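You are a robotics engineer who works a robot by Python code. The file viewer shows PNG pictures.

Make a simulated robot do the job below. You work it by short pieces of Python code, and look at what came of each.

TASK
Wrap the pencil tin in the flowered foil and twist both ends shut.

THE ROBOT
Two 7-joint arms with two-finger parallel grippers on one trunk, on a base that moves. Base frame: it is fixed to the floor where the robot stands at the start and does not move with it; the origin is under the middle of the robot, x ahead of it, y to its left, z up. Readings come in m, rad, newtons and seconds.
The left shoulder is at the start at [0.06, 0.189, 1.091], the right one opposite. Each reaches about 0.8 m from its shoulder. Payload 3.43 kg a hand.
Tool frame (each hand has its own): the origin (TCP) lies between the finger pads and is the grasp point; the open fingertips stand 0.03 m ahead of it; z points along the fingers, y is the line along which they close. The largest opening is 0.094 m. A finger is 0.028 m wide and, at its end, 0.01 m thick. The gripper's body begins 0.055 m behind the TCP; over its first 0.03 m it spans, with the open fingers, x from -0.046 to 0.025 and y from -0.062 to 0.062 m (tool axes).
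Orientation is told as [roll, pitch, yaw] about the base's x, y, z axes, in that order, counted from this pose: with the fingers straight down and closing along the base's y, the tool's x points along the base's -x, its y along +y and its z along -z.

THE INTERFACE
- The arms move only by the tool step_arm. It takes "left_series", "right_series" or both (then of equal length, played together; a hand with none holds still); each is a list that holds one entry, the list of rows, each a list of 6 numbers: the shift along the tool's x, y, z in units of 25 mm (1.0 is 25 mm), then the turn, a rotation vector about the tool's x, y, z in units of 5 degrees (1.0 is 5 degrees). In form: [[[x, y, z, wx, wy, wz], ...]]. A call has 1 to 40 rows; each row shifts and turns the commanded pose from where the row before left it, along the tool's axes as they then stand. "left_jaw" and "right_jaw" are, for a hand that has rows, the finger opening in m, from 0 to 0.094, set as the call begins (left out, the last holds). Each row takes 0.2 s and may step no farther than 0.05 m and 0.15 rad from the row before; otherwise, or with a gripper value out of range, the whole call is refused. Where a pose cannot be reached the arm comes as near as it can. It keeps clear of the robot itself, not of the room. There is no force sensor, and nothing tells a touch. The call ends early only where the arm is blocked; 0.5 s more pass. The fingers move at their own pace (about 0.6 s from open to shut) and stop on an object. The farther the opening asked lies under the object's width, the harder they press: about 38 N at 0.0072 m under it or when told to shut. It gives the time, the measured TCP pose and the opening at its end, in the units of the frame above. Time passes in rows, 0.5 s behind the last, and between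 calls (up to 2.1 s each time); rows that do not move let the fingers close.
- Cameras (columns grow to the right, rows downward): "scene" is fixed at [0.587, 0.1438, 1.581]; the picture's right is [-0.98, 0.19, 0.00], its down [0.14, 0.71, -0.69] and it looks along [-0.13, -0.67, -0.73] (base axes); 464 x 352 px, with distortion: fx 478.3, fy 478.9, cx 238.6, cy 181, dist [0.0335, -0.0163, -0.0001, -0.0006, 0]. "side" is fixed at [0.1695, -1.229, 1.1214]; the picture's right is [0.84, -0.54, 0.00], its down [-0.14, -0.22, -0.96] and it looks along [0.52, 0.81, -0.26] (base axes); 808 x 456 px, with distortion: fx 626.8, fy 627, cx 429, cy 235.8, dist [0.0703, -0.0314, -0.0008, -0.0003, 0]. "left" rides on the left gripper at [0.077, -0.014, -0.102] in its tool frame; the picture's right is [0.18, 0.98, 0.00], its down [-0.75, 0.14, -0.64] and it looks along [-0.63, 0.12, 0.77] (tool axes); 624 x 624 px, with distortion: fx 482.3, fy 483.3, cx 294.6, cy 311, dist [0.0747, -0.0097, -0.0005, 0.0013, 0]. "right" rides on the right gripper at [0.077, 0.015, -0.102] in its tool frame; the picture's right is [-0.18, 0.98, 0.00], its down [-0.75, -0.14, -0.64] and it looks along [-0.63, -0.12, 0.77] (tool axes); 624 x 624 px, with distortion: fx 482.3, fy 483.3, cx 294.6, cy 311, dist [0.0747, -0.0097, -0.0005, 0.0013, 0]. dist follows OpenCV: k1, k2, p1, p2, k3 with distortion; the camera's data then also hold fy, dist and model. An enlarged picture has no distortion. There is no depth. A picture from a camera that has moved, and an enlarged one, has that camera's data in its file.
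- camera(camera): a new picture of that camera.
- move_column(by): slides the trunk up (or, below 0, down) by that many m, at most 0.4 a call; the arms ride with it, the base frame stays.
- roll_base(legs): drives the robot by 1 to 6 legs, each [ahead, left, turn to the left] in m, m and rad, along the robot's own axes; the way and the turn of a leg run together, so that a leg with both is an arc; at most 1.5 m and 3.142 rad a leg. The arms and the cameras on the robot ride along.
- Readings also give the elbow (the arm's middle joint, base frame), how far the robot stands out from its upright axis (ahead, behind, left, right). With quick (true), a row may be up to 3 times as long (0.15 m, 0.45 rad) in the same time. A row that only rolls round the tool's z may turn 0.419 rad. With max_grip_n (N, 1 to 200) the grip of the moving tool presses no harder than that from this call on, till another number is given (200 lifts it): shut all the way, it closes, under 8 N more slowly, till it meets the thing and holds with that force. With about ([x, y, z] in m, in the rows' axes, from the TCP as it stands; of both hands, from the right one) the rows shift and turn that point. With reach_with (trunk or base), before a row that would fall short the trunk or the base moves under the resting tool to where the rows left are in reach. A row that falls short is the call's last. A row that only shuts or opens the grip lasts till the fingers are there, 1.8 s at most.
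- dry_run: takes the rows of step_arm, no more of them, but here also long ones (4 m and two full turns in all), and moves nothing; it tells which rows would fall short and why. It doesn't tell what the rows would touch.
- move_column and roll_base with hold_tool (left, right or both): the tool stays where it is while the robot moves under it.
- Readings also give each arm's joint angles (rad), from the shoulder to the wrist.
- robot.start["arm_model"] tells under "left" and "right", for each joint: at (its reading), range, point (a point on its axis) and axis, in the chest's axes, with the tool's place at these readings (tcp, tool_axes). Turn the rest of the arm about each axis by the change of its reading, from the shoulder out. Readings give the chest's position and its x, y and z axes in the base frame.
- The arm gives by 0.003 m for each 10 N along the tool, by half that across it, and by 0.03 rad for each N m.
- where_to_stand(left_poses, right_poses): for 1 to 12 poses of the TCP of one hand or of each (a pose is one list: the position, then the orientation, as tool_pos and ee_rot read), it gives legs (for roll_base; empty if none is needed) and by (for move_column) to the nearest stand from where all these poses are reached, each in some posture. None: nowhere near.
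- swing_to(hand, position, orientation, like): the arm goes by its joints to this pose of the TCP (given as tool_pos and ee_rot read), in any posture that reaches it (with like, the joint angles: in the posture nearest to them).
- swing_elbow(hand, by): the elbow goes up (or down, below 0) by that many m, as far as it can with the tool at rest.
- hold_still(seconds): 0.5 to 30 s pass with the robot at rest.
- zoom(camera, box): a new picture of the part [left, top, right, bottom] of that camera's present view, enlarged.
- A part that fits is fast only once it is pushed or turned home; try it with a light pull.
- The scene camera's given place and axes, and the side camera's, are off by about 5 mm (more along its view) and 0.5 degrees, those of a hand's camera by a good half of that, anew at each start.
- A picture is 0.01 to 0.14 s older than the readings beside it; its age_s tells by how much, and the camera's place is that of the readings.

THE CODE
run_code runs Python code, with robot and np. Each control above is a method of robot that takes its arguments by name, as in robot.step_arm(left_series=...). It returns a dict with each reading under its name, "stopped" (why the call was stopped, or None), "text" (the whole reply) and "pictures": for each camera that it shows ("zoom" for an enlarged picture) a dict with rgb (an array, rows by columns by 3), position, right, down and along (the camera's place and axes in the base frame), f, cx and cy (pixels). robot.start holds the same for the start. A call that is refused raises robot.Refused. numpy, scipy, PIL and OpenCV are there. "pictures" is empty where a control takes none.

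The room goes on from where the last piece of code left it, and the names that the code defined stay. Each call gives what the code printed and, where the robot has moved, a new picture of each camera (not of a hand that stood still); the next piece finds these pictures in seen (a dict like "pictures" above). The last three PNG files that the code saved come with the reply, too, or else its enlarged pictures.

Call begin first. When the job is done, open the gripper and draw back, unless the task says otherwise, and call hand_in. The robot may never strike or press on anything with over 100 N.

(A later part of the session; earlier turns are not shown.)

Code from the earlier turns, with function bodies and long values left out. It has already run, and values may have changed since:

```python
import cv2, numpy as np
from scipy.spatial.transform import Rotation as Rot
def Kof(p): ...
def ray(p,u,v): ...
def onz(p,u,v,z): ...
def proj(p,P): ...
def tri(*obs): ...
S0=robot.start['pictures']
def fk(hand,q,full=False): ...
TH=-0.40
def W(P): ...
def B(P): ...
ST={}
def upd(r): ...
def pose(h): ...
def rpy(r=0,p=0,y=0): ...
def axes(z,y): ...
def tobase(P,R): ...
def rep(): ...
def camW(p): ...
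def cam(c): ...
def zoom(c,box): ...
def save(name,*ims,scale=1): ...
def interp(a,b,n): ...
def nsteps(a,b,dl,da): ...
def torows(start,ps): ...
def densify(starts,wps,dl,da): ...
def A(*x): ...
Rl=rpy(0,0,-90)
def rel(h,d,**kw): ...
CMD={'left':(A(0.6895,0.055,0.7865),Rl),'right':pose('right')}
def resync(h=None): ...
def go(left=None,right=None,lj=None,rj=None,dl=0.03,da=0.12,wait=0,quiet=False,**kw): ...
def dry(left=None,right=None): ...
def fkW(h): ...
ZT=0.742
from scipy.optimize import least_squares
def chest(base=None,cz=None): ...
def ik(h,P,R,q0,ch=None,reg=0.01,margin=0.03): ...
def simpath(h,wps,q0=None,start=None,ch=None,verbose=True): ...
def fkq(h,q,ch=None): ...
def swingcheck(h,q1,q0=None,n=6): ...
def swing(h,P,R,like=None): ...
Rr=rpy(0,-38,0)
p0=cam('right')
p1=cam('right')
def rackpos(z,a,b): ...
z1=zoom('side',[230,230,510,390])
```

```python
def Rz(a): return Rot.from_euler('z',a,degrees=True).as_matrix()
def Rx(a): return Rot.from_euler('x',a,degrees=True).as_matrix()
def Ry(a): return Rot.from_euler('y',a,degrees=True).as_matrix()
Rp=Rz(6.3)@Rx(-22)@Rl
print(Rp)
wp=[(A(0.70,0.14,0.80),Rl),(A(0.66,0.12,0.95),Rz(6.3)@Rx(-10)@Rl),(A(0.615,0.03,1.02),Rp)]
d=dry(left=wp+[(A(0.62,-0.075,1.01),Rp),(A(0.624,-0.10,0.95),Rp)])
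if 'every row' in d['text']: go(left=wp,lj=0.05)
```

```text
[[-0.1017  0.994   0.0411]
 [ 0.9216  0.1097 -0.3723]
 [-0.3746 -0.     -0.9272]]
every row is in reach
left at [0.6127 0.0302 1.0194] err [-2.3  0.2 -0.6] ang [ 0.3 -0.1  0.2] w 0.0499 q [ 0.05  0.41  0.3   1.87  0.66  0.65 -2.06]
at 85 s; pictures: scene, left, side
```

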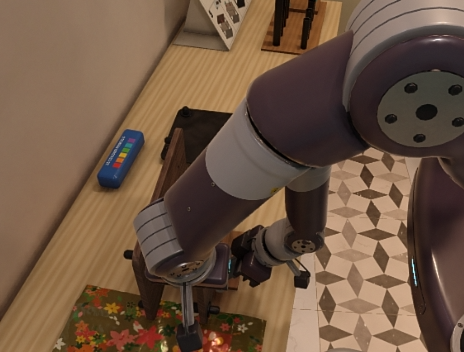

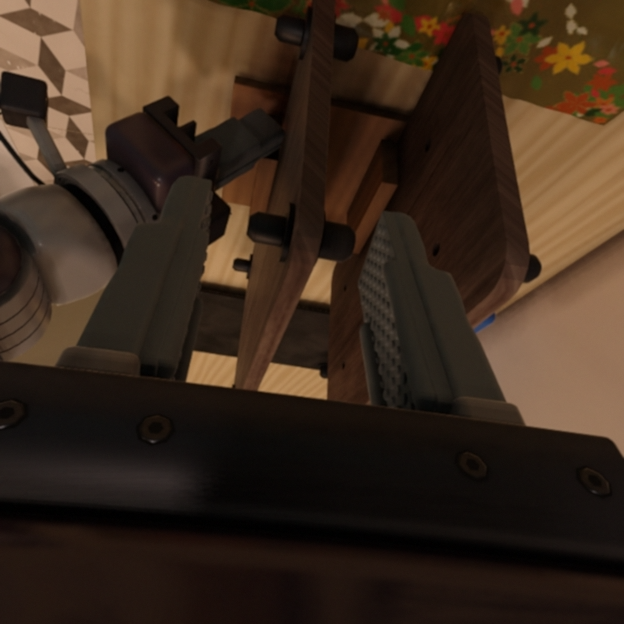

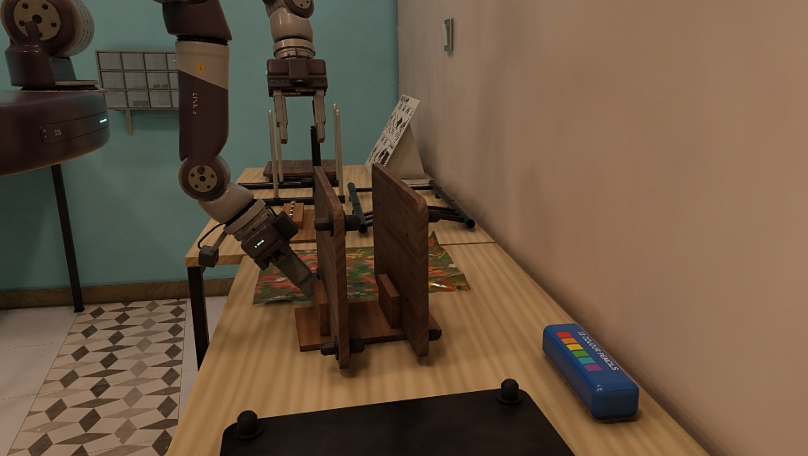

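```python
pl=camW(seen['left']);sd=camW(seen['side'])
for z in (0.945,0.955,0.965): print(z,onz(pl,296,275,z),onz(pl,249,385,z),'|',onz(sd,318,167,z),onz(sd,338,206,z))
print('peg tip',tri((pl,251,228),(sd,316,223)))
print('bottom',onz(pl,322,8,0.765),onz(sd,344,366,0.755))
```

```text
0.945 [ 0.6397 -0.0739  0.945 ] [ 0.6513 -0.256   0.945 ] | [0.6261 0.0648 0.945 ] [ 0.6516 -0.2636  0.945 ]
0.955 [ 0.6359 -0.0588  0.955 ] [ 0.6467 -0.2279  0.955 ] | [0.6266 0.0007 0.955 ] [ 0.6506 -0.3091  0.955 ]
0.965 [ 0.6321 -0.0437  0.965 ] [ 0.6421 -0.1998  0.965 ] | [ 0.6271 -0.0634  0.965 ] [ 0.6497 -0.3545  0.965 ]
peg tip (array([ 0.6191, -0.1178,  0.8874]), [0.0013, 0.0013])
bottom [ 0.6349 -0.0413  0.765 ] [ 0.65  -0.337  0.755]
at 85 s; pictures: none, as the robot has not moved
```

```python
Rp=Rz(4.5)@Rx(-22)@Rl
go(left=[(A(0.635,-0.09,1.01),Rp),(A(0.637,-0.112,0.957),Rp)],dl=0.02)
```

```text
left at [ 0.6351 -0.1116  0.9557] err [-1.9  0.4 -1.3] ang [ 0.2 -0.   0.2] w 0.0499 q [-0.3   0.64  0.34  1.64  0.79  0.5  -1.89]
at 87 s; pictures: scene, left, side
```

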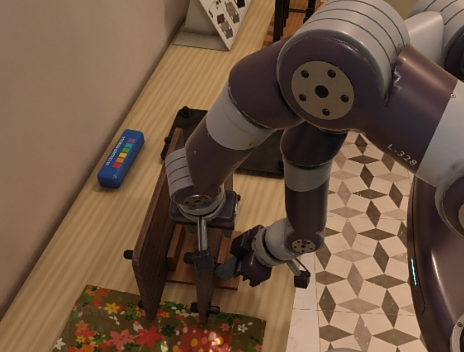

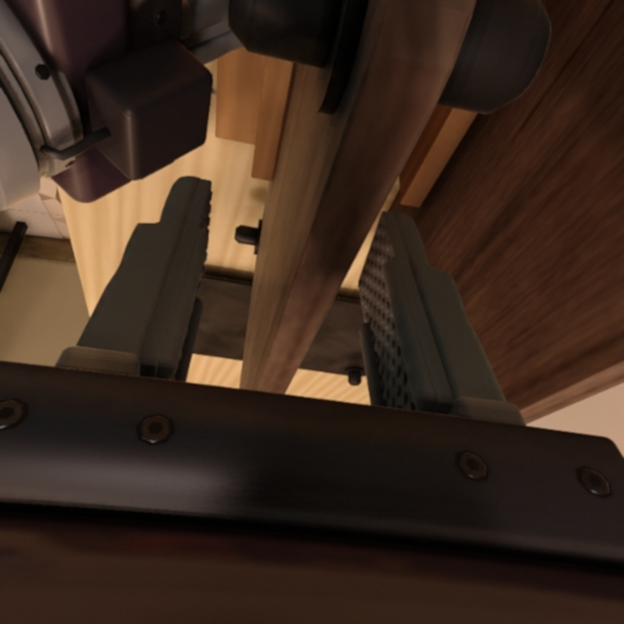

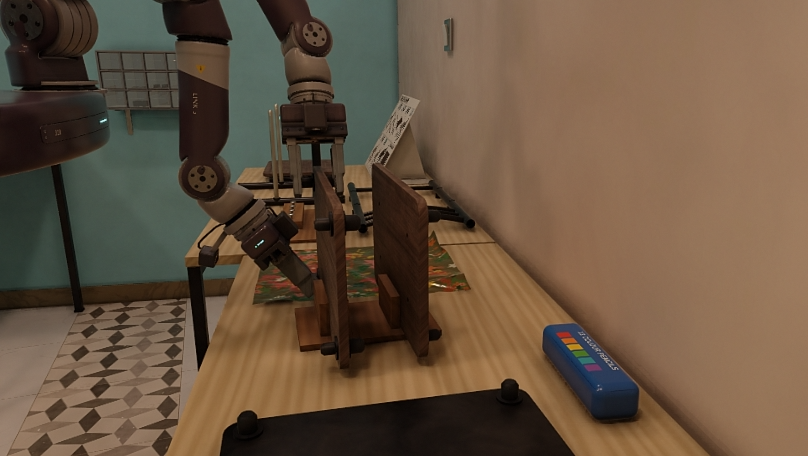

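```python
pl=camW(seen['left']);a=onz(pl,378,120,0.96);b=onz(pl,272,380,0.96);print(a,b,np.degrees(np.arctan2(b[0]-a[0],a[1]-b[1])))
uu=np.interp(-0.12,[b[1],a[1]],[b[0],a[0]])+0.001;print(uu)
uu=float(np.clip(uu,0.634,0.642))
go(left=(A(uu,-0.112,0.950),Rp),dl=0.01)
go(left=CMD['left'],lj=0.0,max_grip_n=30,wait=5)
c0=A(0.686,-0.178,0);dc=A(0.004,-0.040,0)
def rig(ps,s): 
    Rr_=Rz(-5.0*s);return (c0+dc*s+Rr_@(ps[0]-c0),Rr_@ps[1])
L0,Rr0=CMD['left'],CMD['right']
go(left=[rig(L0,s) for s in np.linspace(0.1,1,10)],right=[rig(Rr0,s) for s in np.linspace(0.1,1,10)])
z1=zoom('side',[230,230,510,390]);save('b',z1)
```

```text
[ 0.6335 -0.0518  0.96  ] [ 0.6418 -0.1672  0.96  ] 4.126436985761737
0.639399558303189
left at [ 0.6377 -0.1109  0.9483] err [-1.7  1.1 -1.7] ang [ 0.1 -0.   0.3] w 0.0499 q [-0.3   0.66  0.35  1.63  0.81  0.5  -1.9 ]
left at [ 0.6382 -0.1108  0.9488] err [-1.2  1.2 -1.2] ang [ 0.2 -0.2 -0.1] w 0.0164 q [-0.3   0.66  0.35  1.63  0.81  0.5  -1.91]
left at [ 0.648  -0.1476  0.9499] err [-1.3  0.6 -0.1] ang [-0.1 -0.3  0.4] w 0.0164 q [-0.37  0.74  0.29  1.53  0.72  0.55 -1.82]
right at [ 0.6146 -0.1607  0.8015] err [-0.3 -1.4 -1.5] ang [ 0.1 -0.3 -0.2] w 0.0 q [-0.51  0.89  0.73  1.63  0.53 -0.76  0.09]
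at 93 s; pictures: scene, right, left, side, b.png
```

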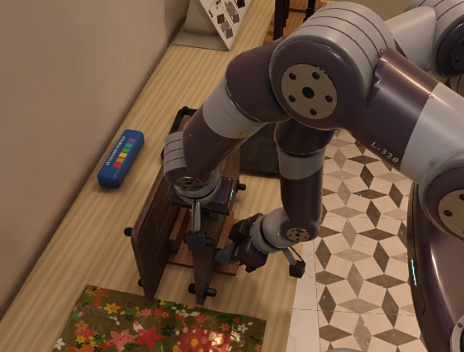

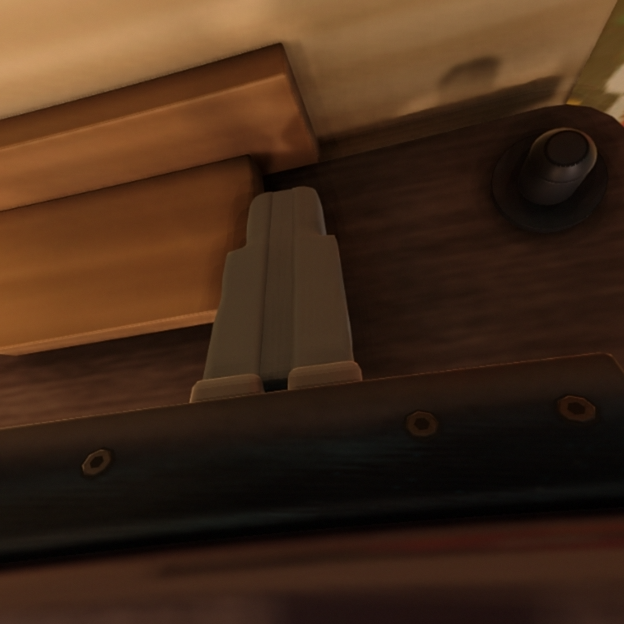

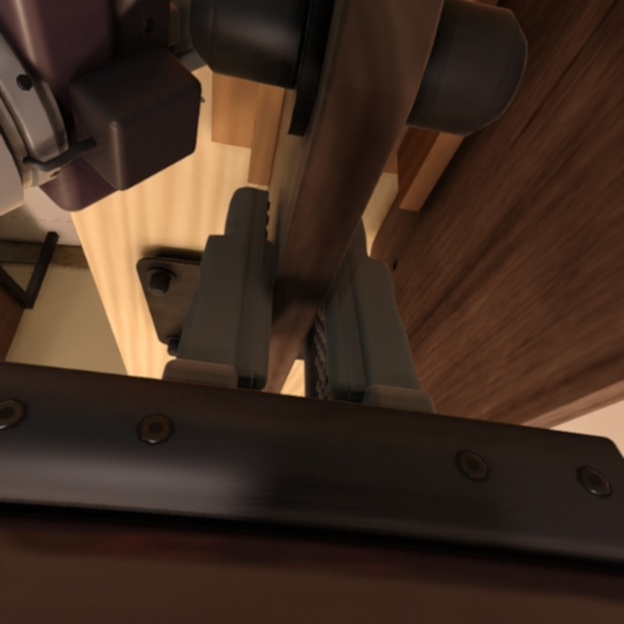

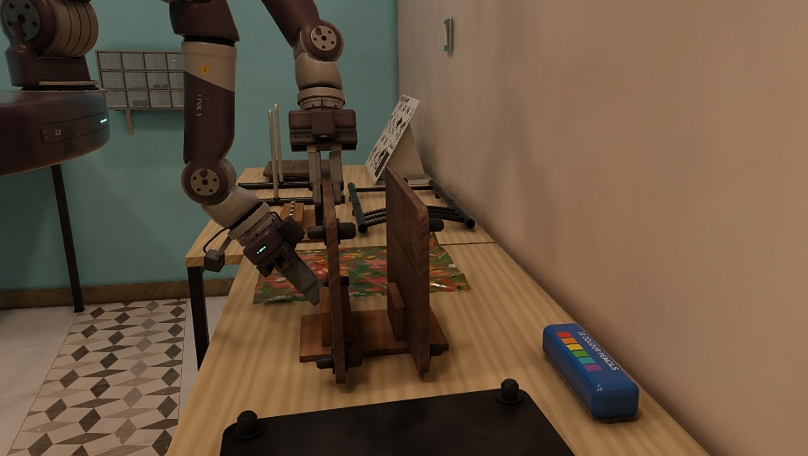

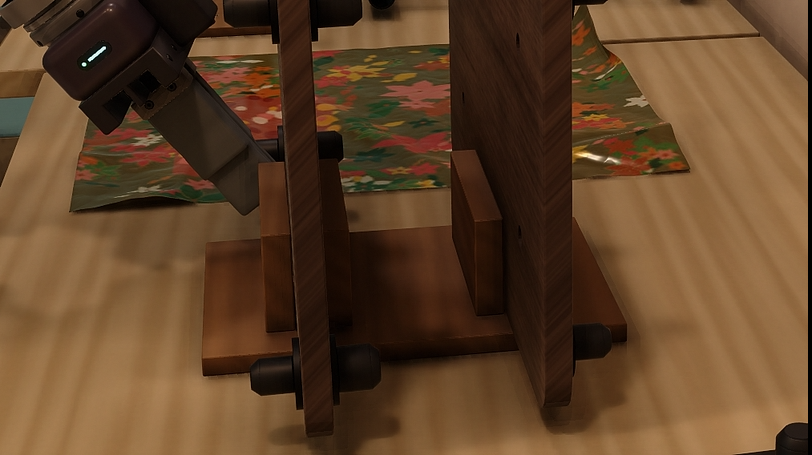

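```python
rackpos(z1,(203,376),(628,340))
P,R=CMD['left'];go(left=(P,R),lj=0.055,max_grip_n=200,wait=3,quiet=True)
Pr,R2=CMD['right']
go(left=[(P+A(0,0.012,0.03),R),(P+A(0,0.03,0.08),R),(A(0.60,0.08,1.08),rpy(0,-3,0))],right=[(Pr+A(-0.012,0.006,0.005),R2),(Pr+A(-0.045,0.006,0.03),R2),(A(0.55,-0.24,0.92),Rr)])
go(right=(A(0.555,-0.33,1.02),Rr),left=CMD['left'],lj=0.094,rj=0.094)
```

```text
rack centre [ 0.6929 -0.2191  0.742 ] shift [0.001 0.002 0.   ] angle 1.3
left at [0.5972 0.0798 1.079 ] err [-2.8 -0.2 -1. ] ang [-0.3 -0.3 -0. ] w 0.0553 q [-0.02  0.26  0.17  1.96  0.    0.69  0.01]
right at [ 0.5488 -0.2419  0.9173] err [-1.2 -1.9 -2.7] ang [ 0.1 -0.2 -0.2] w 0.0 q [-0.26  0.36  0.83  2.17  0.21 -0.88  0.08]
left at [0.5975 0.0793 1.0791] err [-2.5 -0.7 -0.9] ang [-0.2 -0.2 -0. ] w 0.094 q [-0.02  0.26  0.17  1.96  0.    0.69  0.01]
right at [ 0.5557 -0.3319  1.0191] err [ 0.7 -1.9 -0.9] ang [ 0.3 -0.1 -0. ] w 0.0935 q [ 0.21  0.04  0.58  2.4  -0.26 -0.54  0.06]
at 100 s; pictures: scene, right, left, side
```

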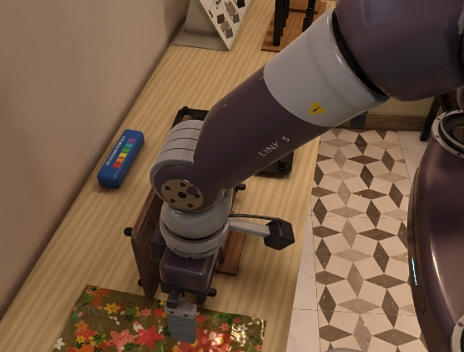

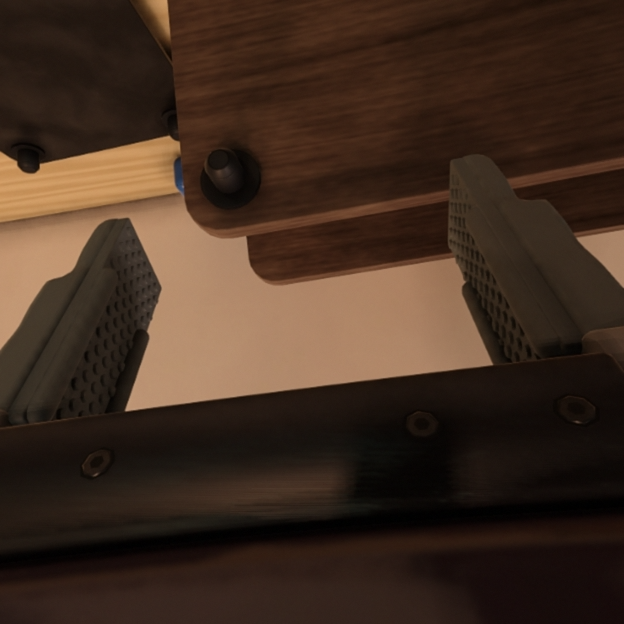

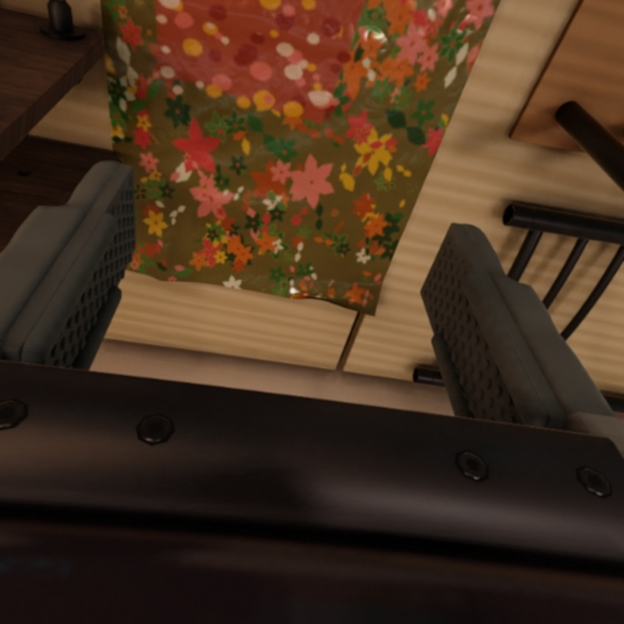

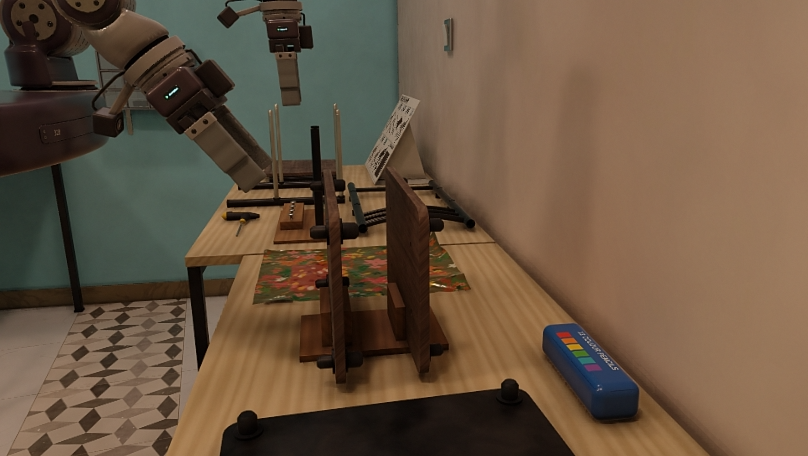

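```python
sc=camW(S0['scene'])
for n,(u,v,z) in dict(tray1=(297,120,ZT+.012),tray2=(178,107,ZT+.012),tray3=(291,178,ZT),stool1=(262,51,ZT),stool2=(316,56,ZT),card1=(173,45,ZT),card2=(229,50,ZT),chair1=(443,199,0),chair2=(424,138,0),wallfloor=(350,127,0)).items(): print(n,onz(sc,u,v,z))
print('side cam',W(S0['side']['position']),'scene cam',W(S0['scene']['position']))
wp=[(A(0.52,-0.50,1.08),rpy(0,-25,-45)),(A(0.42,-0.62,1.12),rpy(0,-15,-80))]
simpath('right',wp);d=dry(right=wp)
if 'every row' in d['text']: go(right=wp)
```

```text
tray1 [ 0.5368 -0.6561  0.754 ]
tray2 [ 0.8673 -0.6442  0.754 ]
tray3 [ 0.5247 -0.4495  0.742 ]
stool1 [ 0.6912 -0.9936  0.742 ]
stool2 [ 0.5177 -0.9996  0.742 ]
card1 [ 0.983  -0.9687  0.742 ]
card2 [ 0.7969 -0.9775  0.742 ]
chair1 [-0.1054 -1.1761  0.    ]
chair2 [-0.0463 -1.5721  0.    ]
wallfloor [ 0.3144 -1.5829  0.    ]
side cam [ 0.6347 -1.066   1.1214] scene cam [0.4847 0.361  1.581 ]
  [ 0.52 -0.5   1.08] q [ 0.59  0.32 -0.22  2.52  2.44 -0.13 -2.27] err 0.0002
  [ 0.42 -0.62  1.12] q [ 0.97  0.34 -0.22  2.24  2.83 -0.55 -2.47] err 0.0145
right hand would fall short: row 1, 2 (row 1: joint 4 at its end (1 is at the shoulder); short by 0.027 m and 0.122 rad; another posture of the arm reaches the last pose; with reach_with the robot looks for a place from which the rows are in reach)
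at 100 s; pictures: scene, side
```

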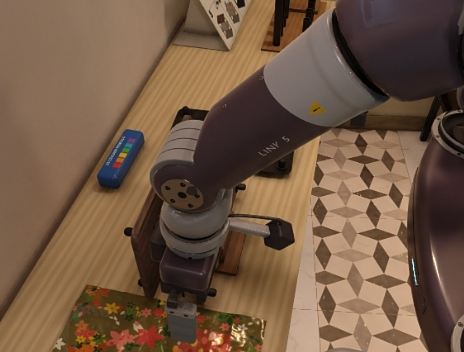

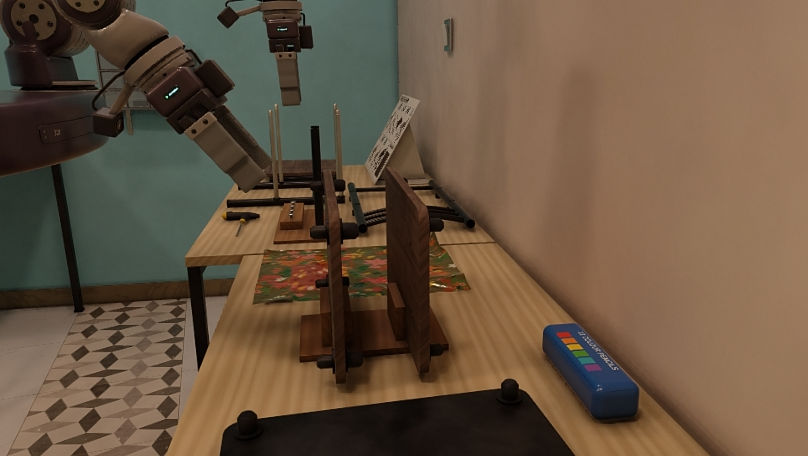

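```python
z1=zoom('side',[520,310,660,430]);z2=zoom('scene',[85,118,160,198])
save('a',z1,z2)
go(left=(A(0.52,0.22,1.12),rpy(0,0,10)))
```

```text
left at [0.5185 0.2203 1.1172] err [-1.5  0.3 -2.8] ang [-0.2 -0.2 -0.3] w 0.094 q [ 0.45  0.1   0.15  2.06  0.    0.83 -0.28]
at 102 s; pictures: scene, left, side, a.png
```

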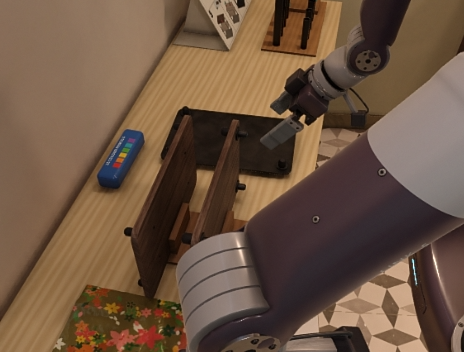

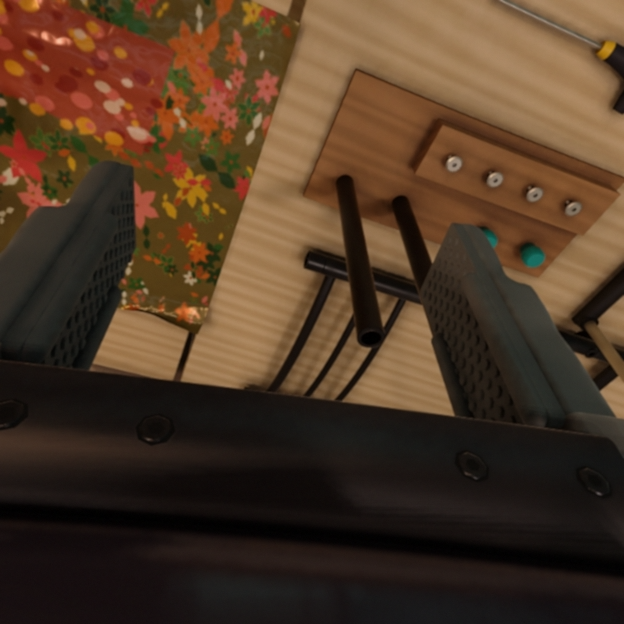

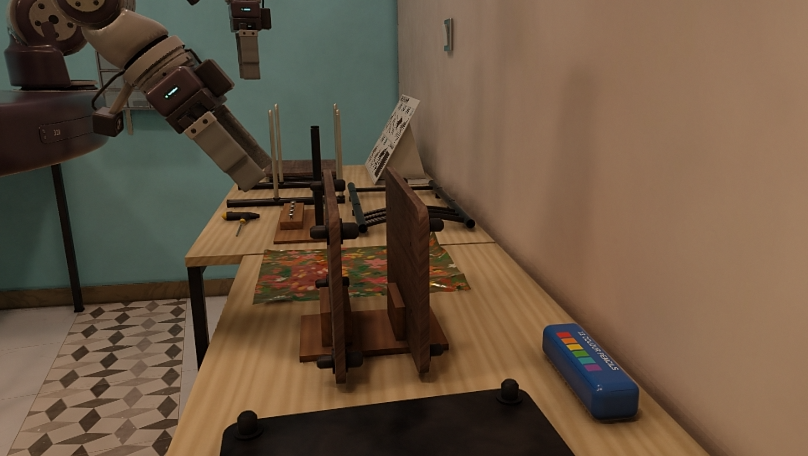

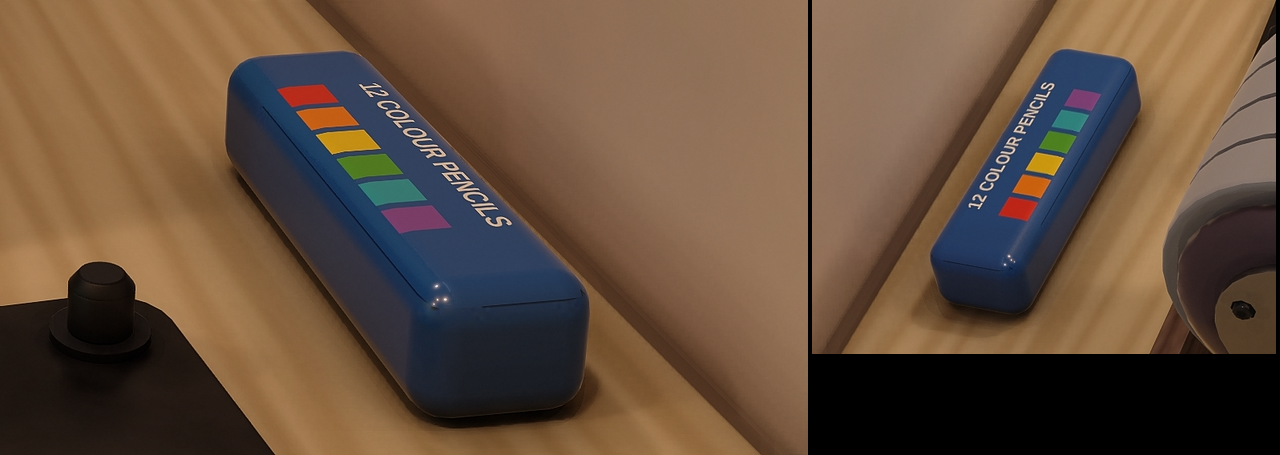

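```python
def bluemask(im):
    im=im.astype(int);m=((im[...,2]>im[...,0]+2)).astype(np.uint8)
    m=cv2.morphologyEx(m,cv2.MORPH_OPEN,np.ones((3,3),np.uint8))
    m=cv2.morphologyEx(m,cv2.MORPH_CLOSE,np.ones((7,7),np.uint8))
    n,l,s,_=cv2.connectedComponentsWithStats(m);return l==1+np.argmax(s[1:,4])
sph=np.array([[np.cos(a)*np.cos(b),np.sin(a)*np.cos(b),np.sin(b)] for a in np.linspace(0,2*np.pi,24,endpoint=False) for b in np.linspace(-np.pi/2,np.pi/2,13)])
def boxpts(u,v,yaw,L,Wd,H,r,z0=ZT):
    c=np.array([[i*(Wd/2-r),j*(L/2-r),k*(H/2-r)] for i in(-1,1) for j in(-1,1) for k in(-1,1)])
    p=(c[:,None]+r*sph[None]).reshape(-1,3);return p@Rz(yaw).T+A(u,v,z0+H/2)
dirs=np.array([[np.cos(a),np.sin(a)] for a in np.linspace(0,2*np.pi,48,endpoint=False)])
def sup(p):
    ys,xs=np.nonzero(bluemask(p['rgb']));return (np.stack([xs,ys],1)@dirs.T).max(0)
ss=[sup(z1),sup(z2)]
def res(x):
    P=boxpts(*x[:7]);return np.r_[(proj(z1,P)@dirs.T).max(0)-ss[0],(proj(z2,P+A(x[7],x[8],0))@dirs.T).max(0)-ss[1]]
f=least_squares(res,[0.935,-0.41,0,0.17,0.05,0.04,0.008,0,0],loss='soft_l1',x_scale=[.01,.01,1,.01,.01,.01,.01,.01,.01]);print(f.x,np.abs(f.fun).mean())
pl=camW(seen['left'])
print('board',onz(pl,357,69,ZT+.01),onz(pl,304,195,ZT+.01),'post foot',onz(pl,345,182,ZT+.01),'top',tri((pl,370,338),(camW(seen['side']),315,127)),'bar',onz(pl,308,261,ZT+.01),'screwdriver',onz(pl,500,0,ZT))
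```

```text
[ 0.944  -0.3999 -0.8245  0.1779  0.0526  0.0406  0.0102 -0.0027 -0.0142] 1.6523050842679698
board [0.5352 0.2824 0.752 ] [0.662  0.2815 0.752 ] post foot [0.634  0.3158 0.752 ] top (array([0.6243, 0.3094, 0.9941]), [0.0027, 0.0027]) bar [0.7377 0.3156 0.752 ] screwdriver [0.453  0.3724 0.742 ]
at 102 s; pictures: none, as the robot has not moved
```

```python
def basepose():
    x,y,a=ST['robot x, y, heading'];p=W([x,y,0]);return A(p[0],p[1],a-TH)
def sync():
    for h in('left','right'):
        P,R=pose(h);CMD[h]=((P+fkW(h)[0])/2,R)
def drive(u,v,a=0,**kw):
    b=basepose();d=Rot.from_euler('z',-b[2]).as_matrix()@A(u-b[0],v-b[1],0);da=a-b[2]
    legs=[[float(d[0]),float(d[1]),0]] if np.hypot(*d[:2])>0.004 else []
    if abs(da)>0.01: legs.append([0,0,float(da)])
    r=upd(robot.roll_base(legs=legs,**kw));sync();print('base',basepose(),r['stopped']);return r
def column(z,**kw):
    r=upd(robot.move_column(by=float(z-ST['chest position'][2]),**kw));sync();print('chest',ST['chest position'][2],r['stopped']);return r
go(left=(A(0.60,0.10,1.05),rpy(0,0,0)),quiet=True)
drive(0.08,-0.06)
go(left=[(A(0.62,0.095,0.90),rpy(0,0,0)),(A(0.62,0.095,0.785),rpy(0,0,0))])
go(left=[(A(0.62,0.095,0.769),rpy(0,0,0)),(A(0.50,0.065,0.769),rpy(0,0,0))],dl=0.008)
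go(left=[(A(0.50,0.065,0.80),rpy(0,0,0)),(A(0.46,0.065,0.98),rpy(0,0,0))])
z1=zoom('side',[170,200,450,360]);save('a',z1)
```

```text
base [ 0.0818 -0.0644 -0.002 ] None
left at [0.6224 0.0951 0.7829] err [ 2.4  0.1 -2.1] ang [-0.1 -0.1 -0. ] w 0.094 q [-0.07  1.26  0.22  1.13  0.    0.52  0.07]
left at [0.5011 0.0646 0.7708] err [ 1.1 -0.4  1.8] ang [-0.1 -0.3  0.1] w 0.094 q [-0.17  1.    0.48  1.53 -0.    0.11  0.18]
left at [0.4587 0.0656 0.9787] err [-1.3  0.6 -1.3] ang [ 0.1 -0.1  0. ] w 0.094 q [-0.19  0.33  0.41  2.01  0.    0.39  0.19]
at 115 s; pictures: scene, right, left, side, a.png
```

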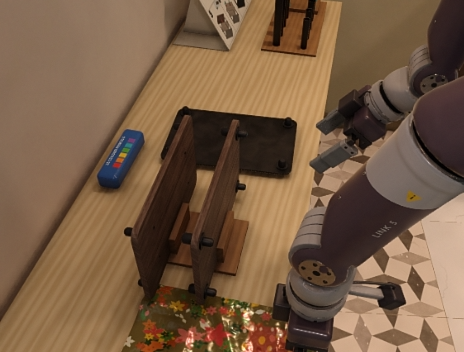

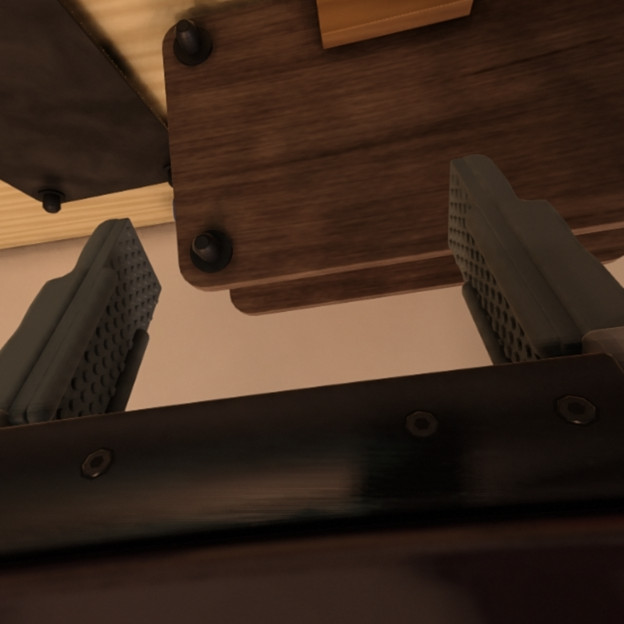

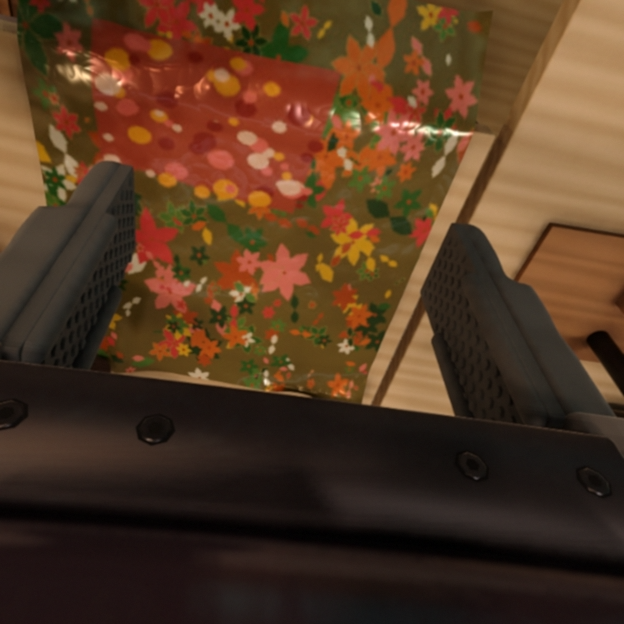

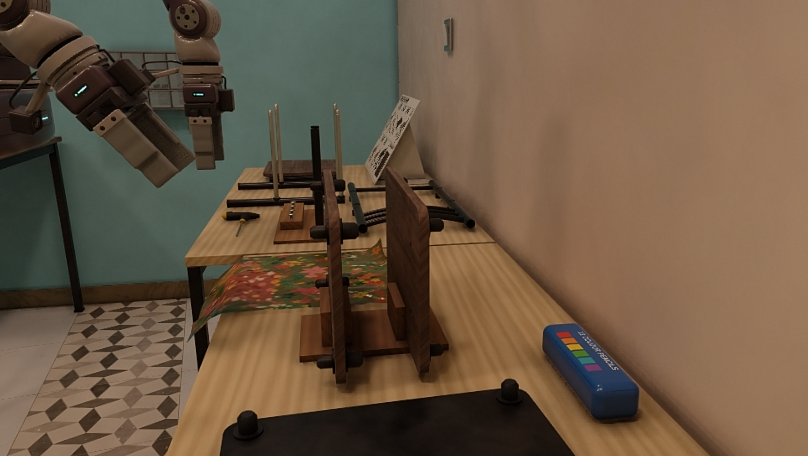

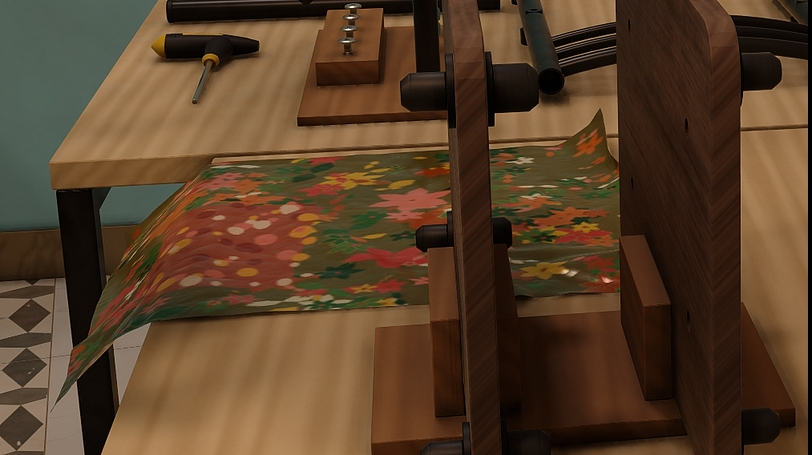

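```python
pl=camW(seen['left'])
for n,(u,v) in dict(rightedge_front=(24,50),rightedge_mid=(44,200),leftedge_front=(474,131),leftedge_far=(362,398),tablecorner=(497,138),far=(200,378)).items(): print(n,onz(pl,u,v,ZT+0.002))
sd=camW(seen['side']);print('C',onz(z1,601,108,0.775),'-v edge',onz(z1,152,321,ZT),onz(z1,615,293,ZT))
OBS=dict(base=(0.591,0.795,-0.29,-0.15),panel=(0.61,0.77,-0.37,-0.115),board=(0.535,0.662,0.282,0.55),bar=(0.725,0.97,0.31,0.6),driver=(0.43,0.47,0.37,0.5))
def clear(uc,vc,th):
    m=1
    t=np.linspace(-1,1,41);pts=np.r_[np.c_[t*.18,t*0+.1475],np.c_[t*.18,t*0-.1475],np.c_[t*0+.18,t*.1475],np.c_[t*0-.18,t*.1475]]@Rz(th)[:2,:2].T+[uc,vc]
    for a,b,c,d in OBS.values():
        dx=np.maximum(a-pts[:,0],pts[:,0]-b);dy=np.maximum(c-pts[:,1],pts[:,1]-d)
        m=min(m,np.where((dx>0)&(dy>0),np.hypot(dx,dy),np.maximum(dx,dy)).min())
    return m
for th in range(0,91,10):
    out=[]
    for uc in (0.52,0.54,0.56,0.58,0.60):
        vs=np.arange(0.0,0.14,0.005);cs=[clear(uc,v,th) for v in vs];i=np.argmax(cs);out.append(f'{uc}:{vs[i]:.3f}/{cs[i]*1000:.0f}')
    print(th,out)
```

```text
rightedge_front [ 0.486  -0.0983  0.744 ]
rightedge_mid [ 0.5879 -0.1024  0.744 ]
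leftedge_front [0.4793 0.194  0.744 ]
leftedge_far [0.7655 0.1963 0.744 ]
tablecorner [0.4811 0.2114 0.744 ]
far [0.7661 0.024  0.744 ]
C [0.7456 0.1875 0.775 ] -v edge [ 0.4678 -0.0961  0.742 ] [ 0.7263 -0.0968  0.742 ]
0 ['0.52:0.085/49', '0.54:0.085/49', '0.56:0.085/49', '0.58:0.085/49', '0.6:0.085/49']
10 ['0.52:0.065/42', '0.54:0.065/42', '0.56:0.070/43', '0.58:0.075/42', '0.6:0.075/42']
20 ['0.52:0.045/34', '0.54:0.050/31', '0.56:0.055/29', '0.58:0.065/28', '0.6:0.070/30']
30 ['0.52:0.035/28', '0.54:0.040/22', '0.56:0.045/16', '0.58:0.050/11', '0.6:0.065/9']
40 ['0.52:0.030/22', '0.54:0.040/13', '0.56:0.045/7', '0.58:0.050/-0', '0.6:0.055/-7']
50 ['0.52:0.035/18', '0.54:0.040/6', '0.56:0.050/-1', '0.58:0.055/-8', '0.6:0.065/-16']
60 ['0.52:0.060/18', '0.54:0.065/4', '0.56:0.070/-7', '0.58:0.075/-17', '0.6:0.080/-28']
70 ['0.52:0.085/7', '0.54:0.090/-7', '0.56:0.095/-10', '0.58:0.090/-15', '0.6:0.090/-16']
80 ['0.52:0.095/7', '0.54:0.095/3', '0.56:0.090/2', '0.58:0.090/2', '0.6:0.090/-2']
90 ['0.52:0.085/17', '0.54:0.085/17', '0.56:0.085/17', '0.58:0.085/17', '0.6:0.085/17']
at 115 s; pictures: none, as the robot has not moved
```

```python
KP=[(0,0.57,0.048),(20,0.555,0.048),(40,0.52,0.036),(55,0.512,0.046),(70,0.505,0.08),(80,0.51,0.09),(90,0.53,0.09)]
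def rotpose(th,z=0.769):
    k=np.array(KP);c=A(np.interp(th,k[:,0],k[:,1]),np.interp(th,k[:,0],k[:,2]),z)
    return (c+Rz(th)@A(0.022,-0.022,0),rpy(0,0,-45+th))
go(left=[rotpose(0,0.88),rotpose(0,0.785)])
go(left=[rotpose(0)]+[rotpose(t) for t in range(5,56,5)],dl=0.008,da=0.05)
z1=zoom('side',[170,200,450,360]);save('a',z1)
```

```text
left at [0.5909 0.0261 0.7858] err [-1.1  0.1  0.8] ang [ 0.  -0.2  0.2] w 0.094 q [-0.22  1.17  0.31  1.2  -0.    0.46 -0.56]
left at [0.5438 0.0504 0.7705] err [ 1.1 -1.   1.5] ang [-0.  -0.2 -0.3] w 0.094 q [-0.19  1.08  0.43  1.36 -0.    0.26  0.36]
at 123 s; pictures: scene, left, side, a.png
```

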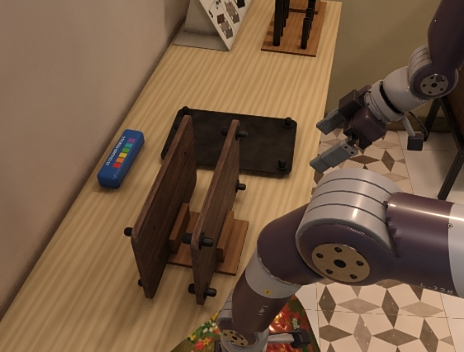

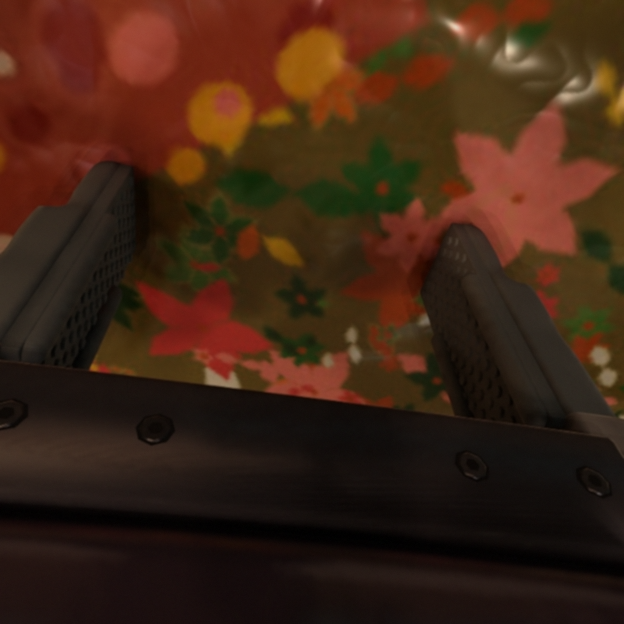

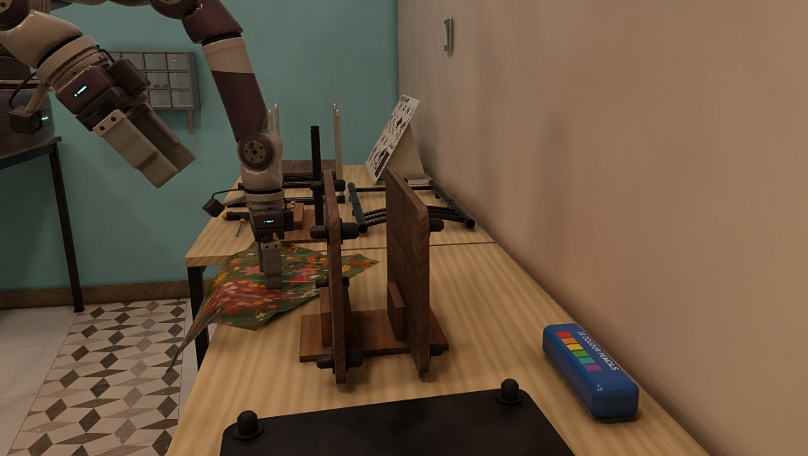

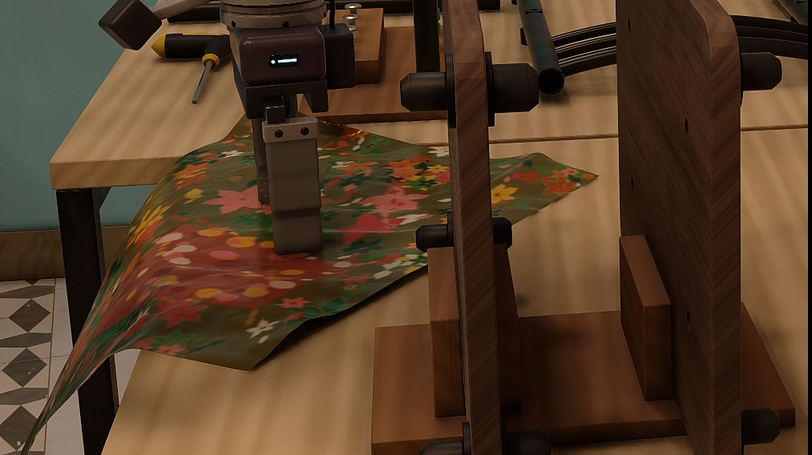

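```python
Pe,Re=rotpose(90)
go(left=[rotpose(t) for t in range(60,91,5)]+[(Pe+A(0.05,0,0),Re)],dl=0.008,da=0.05)
go(left=[(Pe+A(0.05,0,0.03),Re),(A(0.50,0.09,1.08),rpy(0,5,0))])
z1=zoom('side',[170,200,450,360]);save('a',z1)
```

```text
left at [0.6033 0.1122 0.7713] err [1.3 0.2 2.3] ang [-0.1  0.2 -0.2] w 0.094 q [-0.03  1.22  0.32  1.15  0.    0.46  0.81]
left at [0.5017 0.0909 1.0797] err [ 1.7  0.9 -0.3] ang [-0.1 -0.1 -0.1] w 0.094 q [-0.1   0.29  0.26  1.79  0.01  0.89  0.09]
at 131 s; pictures: scene, left, side, a.png
```

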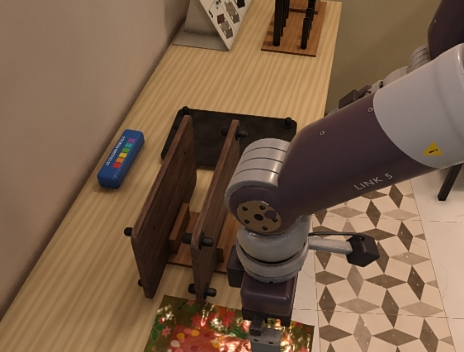

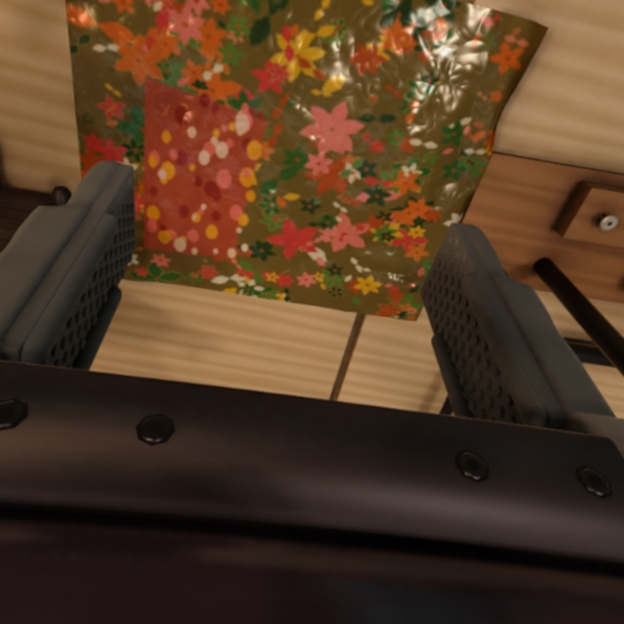

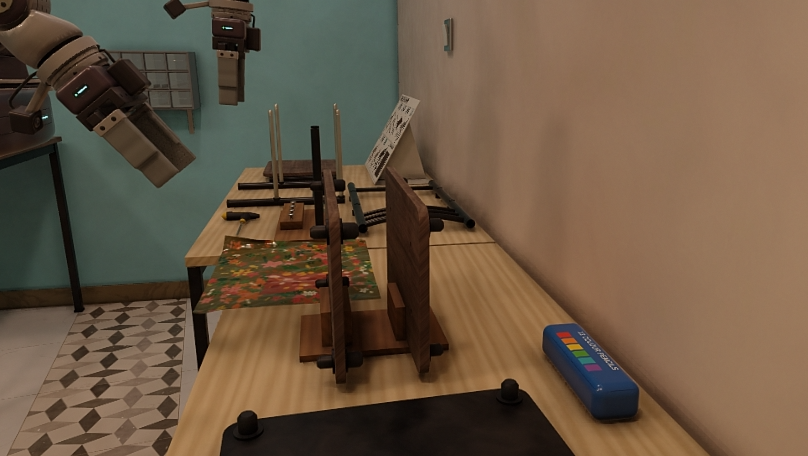

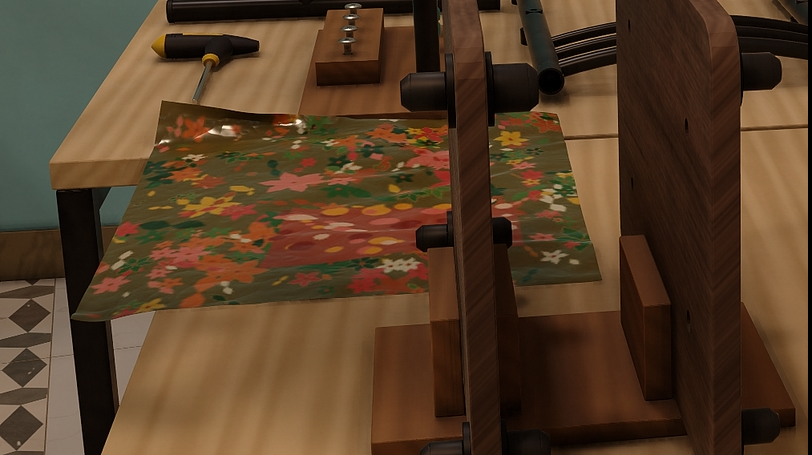

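```python
pl=camW(seen['left']);sd=camW(seen['side']);sc=camW(seen['scene'])
print('far -v',onz(z1,602,280,ZT+.002),onz(sc,163,294,ZT+.002))
print('near -v',tri((z1,71,318),(sc,314,326)))
print('far +v',onz(z1,556,113,ZT+.003),onz(pl,417,320,ZT+.003),tri((z1,556,113),(pl,417,320)))
print('C',tri((z1,162,101),(pl,546,27)))
print('-v edge left cam',onz(pl,68,5,ZT),onz(pl,80,180,ZT),'far edge',onz(pl,125,279,ZT),'board',onz(pl,493,152,ZT+.01))
# fingertip check
for h,p in(('left',pl),('right',camW(seen.get('right',robot.camera(camera='right')['pictures']['right'])))):
    P,R=pose(h);print(h,proj(p,[P+R@A(x,y,0.03) for y in(-0.047,0.047) for x in(0.014,-0.014)]).round(0).tolist())
for yaw,pit in((0,0),(0,-10),(0,-20)):
    p,o=tobase(A(0.944,-0.405,0.775),rpy(0,0,90) if pit==0 else Ry(pit)@rpy(0,0,90))
    print(pit,robot.where_to_stand(right_poses=[p+o])['text'])
```

```text
far -v [ 0.7204 -0.0798  0.744 ] [ 0.7293 -0.0832  0.744 ]
near -v (array([ 0.4271, -0.0802,  0.7401]), [0.0053, 0.0053])
far +v [0.7191 0.2873 0.745 ] [0.7279 0.2773 0.745 ] (array([0.7206, 0.2737, 0.7506]), [0.003, 0.003])
C (array([0.4342, 0.267 , 0.7745]), [0.0073, 0.0073])
-v edge left cam [ 0.4925 -0.0812  0.742 ] [ 0.6291 -0.0845  0.742 ] far edge [ 0.731  -0.0469  0.742 ] board [0.5355 0.2799 0.752 ]
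left [[139.0, 160.0], [142.0, 244.0], [457.0, 215.0], [424.0, 288.0]]
right [[132.0, 217.0], [165.0, 289.0], [448.0, 161.0], [446.0, 245.0]]
0 legs: None
by: None
-10 legs: [[0.15, -0.375, 0.0], [0.0, 0.0, 1.571]]
by: -0.2
-20 legs: [[0.15, -0.3, 0.0], [0.0, 0.0, 1.571]]
by: -0.1
at 131 s; pictures: scene, side
```

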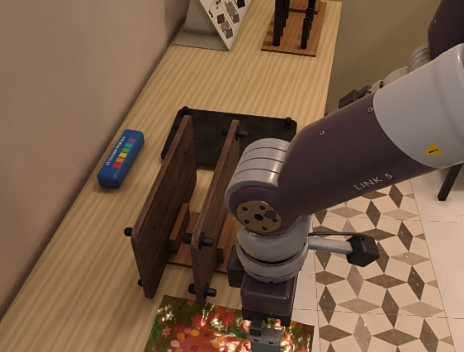

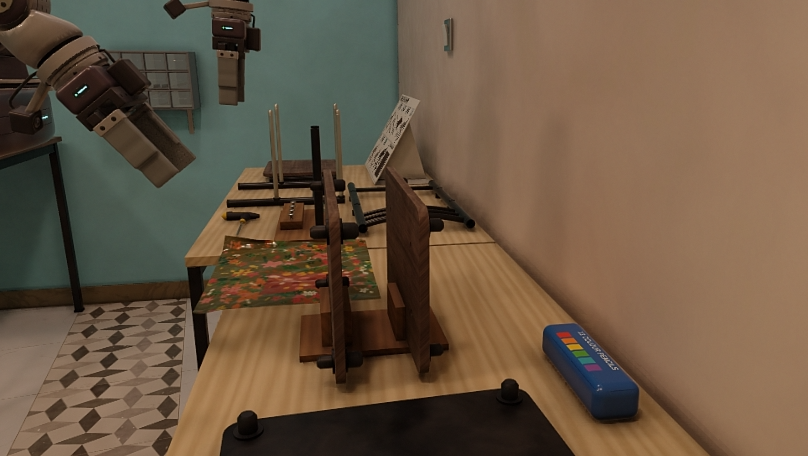

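```python
def camW(p,c=None):
    q=dict(p)
    for k in('position','right','down','along'): q[k]=W(p[k])
    return q
tp=(A(0.36,-0.52,1.12),rpy(0,-12,-45))
q1,e=ik('right',*tp,[0.8,0.1,0.2,2.1,0,0.7,0]);print(q1,e);swingcheck('right',q1,n=4)
swing('right',*tp,like=q1)
go(right=(A(0.33,-0.56,1.12),rpy(0,-10,-120)))
```

```text
[ 0.9089  0.0758  0.1838  2.0728  0.0464  0.602  -0.1601] 0.00014770716897928647
  tip [ 0.479 -0.29   0.997] cam [ 0.32  -0.29   1.036] wrist [ 0.333 -0.289  1.181] elbow [ 0.267 -0.275  1.445]
  tip [ 0.474 -0.372  1.007] cam [ 0.324 -0.336  1.065] wrist [ 0.355 -0.335  1.207] elbow [ 0.252 -0.293  1.456]
  tip [ 0.448 -0.441  1.027] cam [ 0.317 -0.377  1.103] wrist [ 0.363 -0.387  1.24 ] elbow [ 0.234 -0.306  1.466]
  tip [ 0.409 -0.493  1.055] cam [ 0.3   -0.411  1.147] wrist [ 0.355 -0.441  1.278] elbow [ 0.215 -0.314  1.474]
  tip [ 0.364 -0.524  1.091] cam [ 0.276 -0.436  1.197] wrist [ 0.33  -0.49   1.321] elbow [ 0.195 -0.316  1.482]
right swung; err [-0.1 -1.  -0.2] 0.3 q [ 0.91  0.06  0.19  2.08  0.05  0.61 -0.16] None
right at [ 0.3295 -0.5606  1.1201] err [-0.5 -0.6  0.1] ang [-0.   0.1 -0. ] w 0.0935 q [ 0.94  0.18  0.19  1.91 -0.22  0.81  1.31]
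at 135 s; pictures: scene, right, side
```

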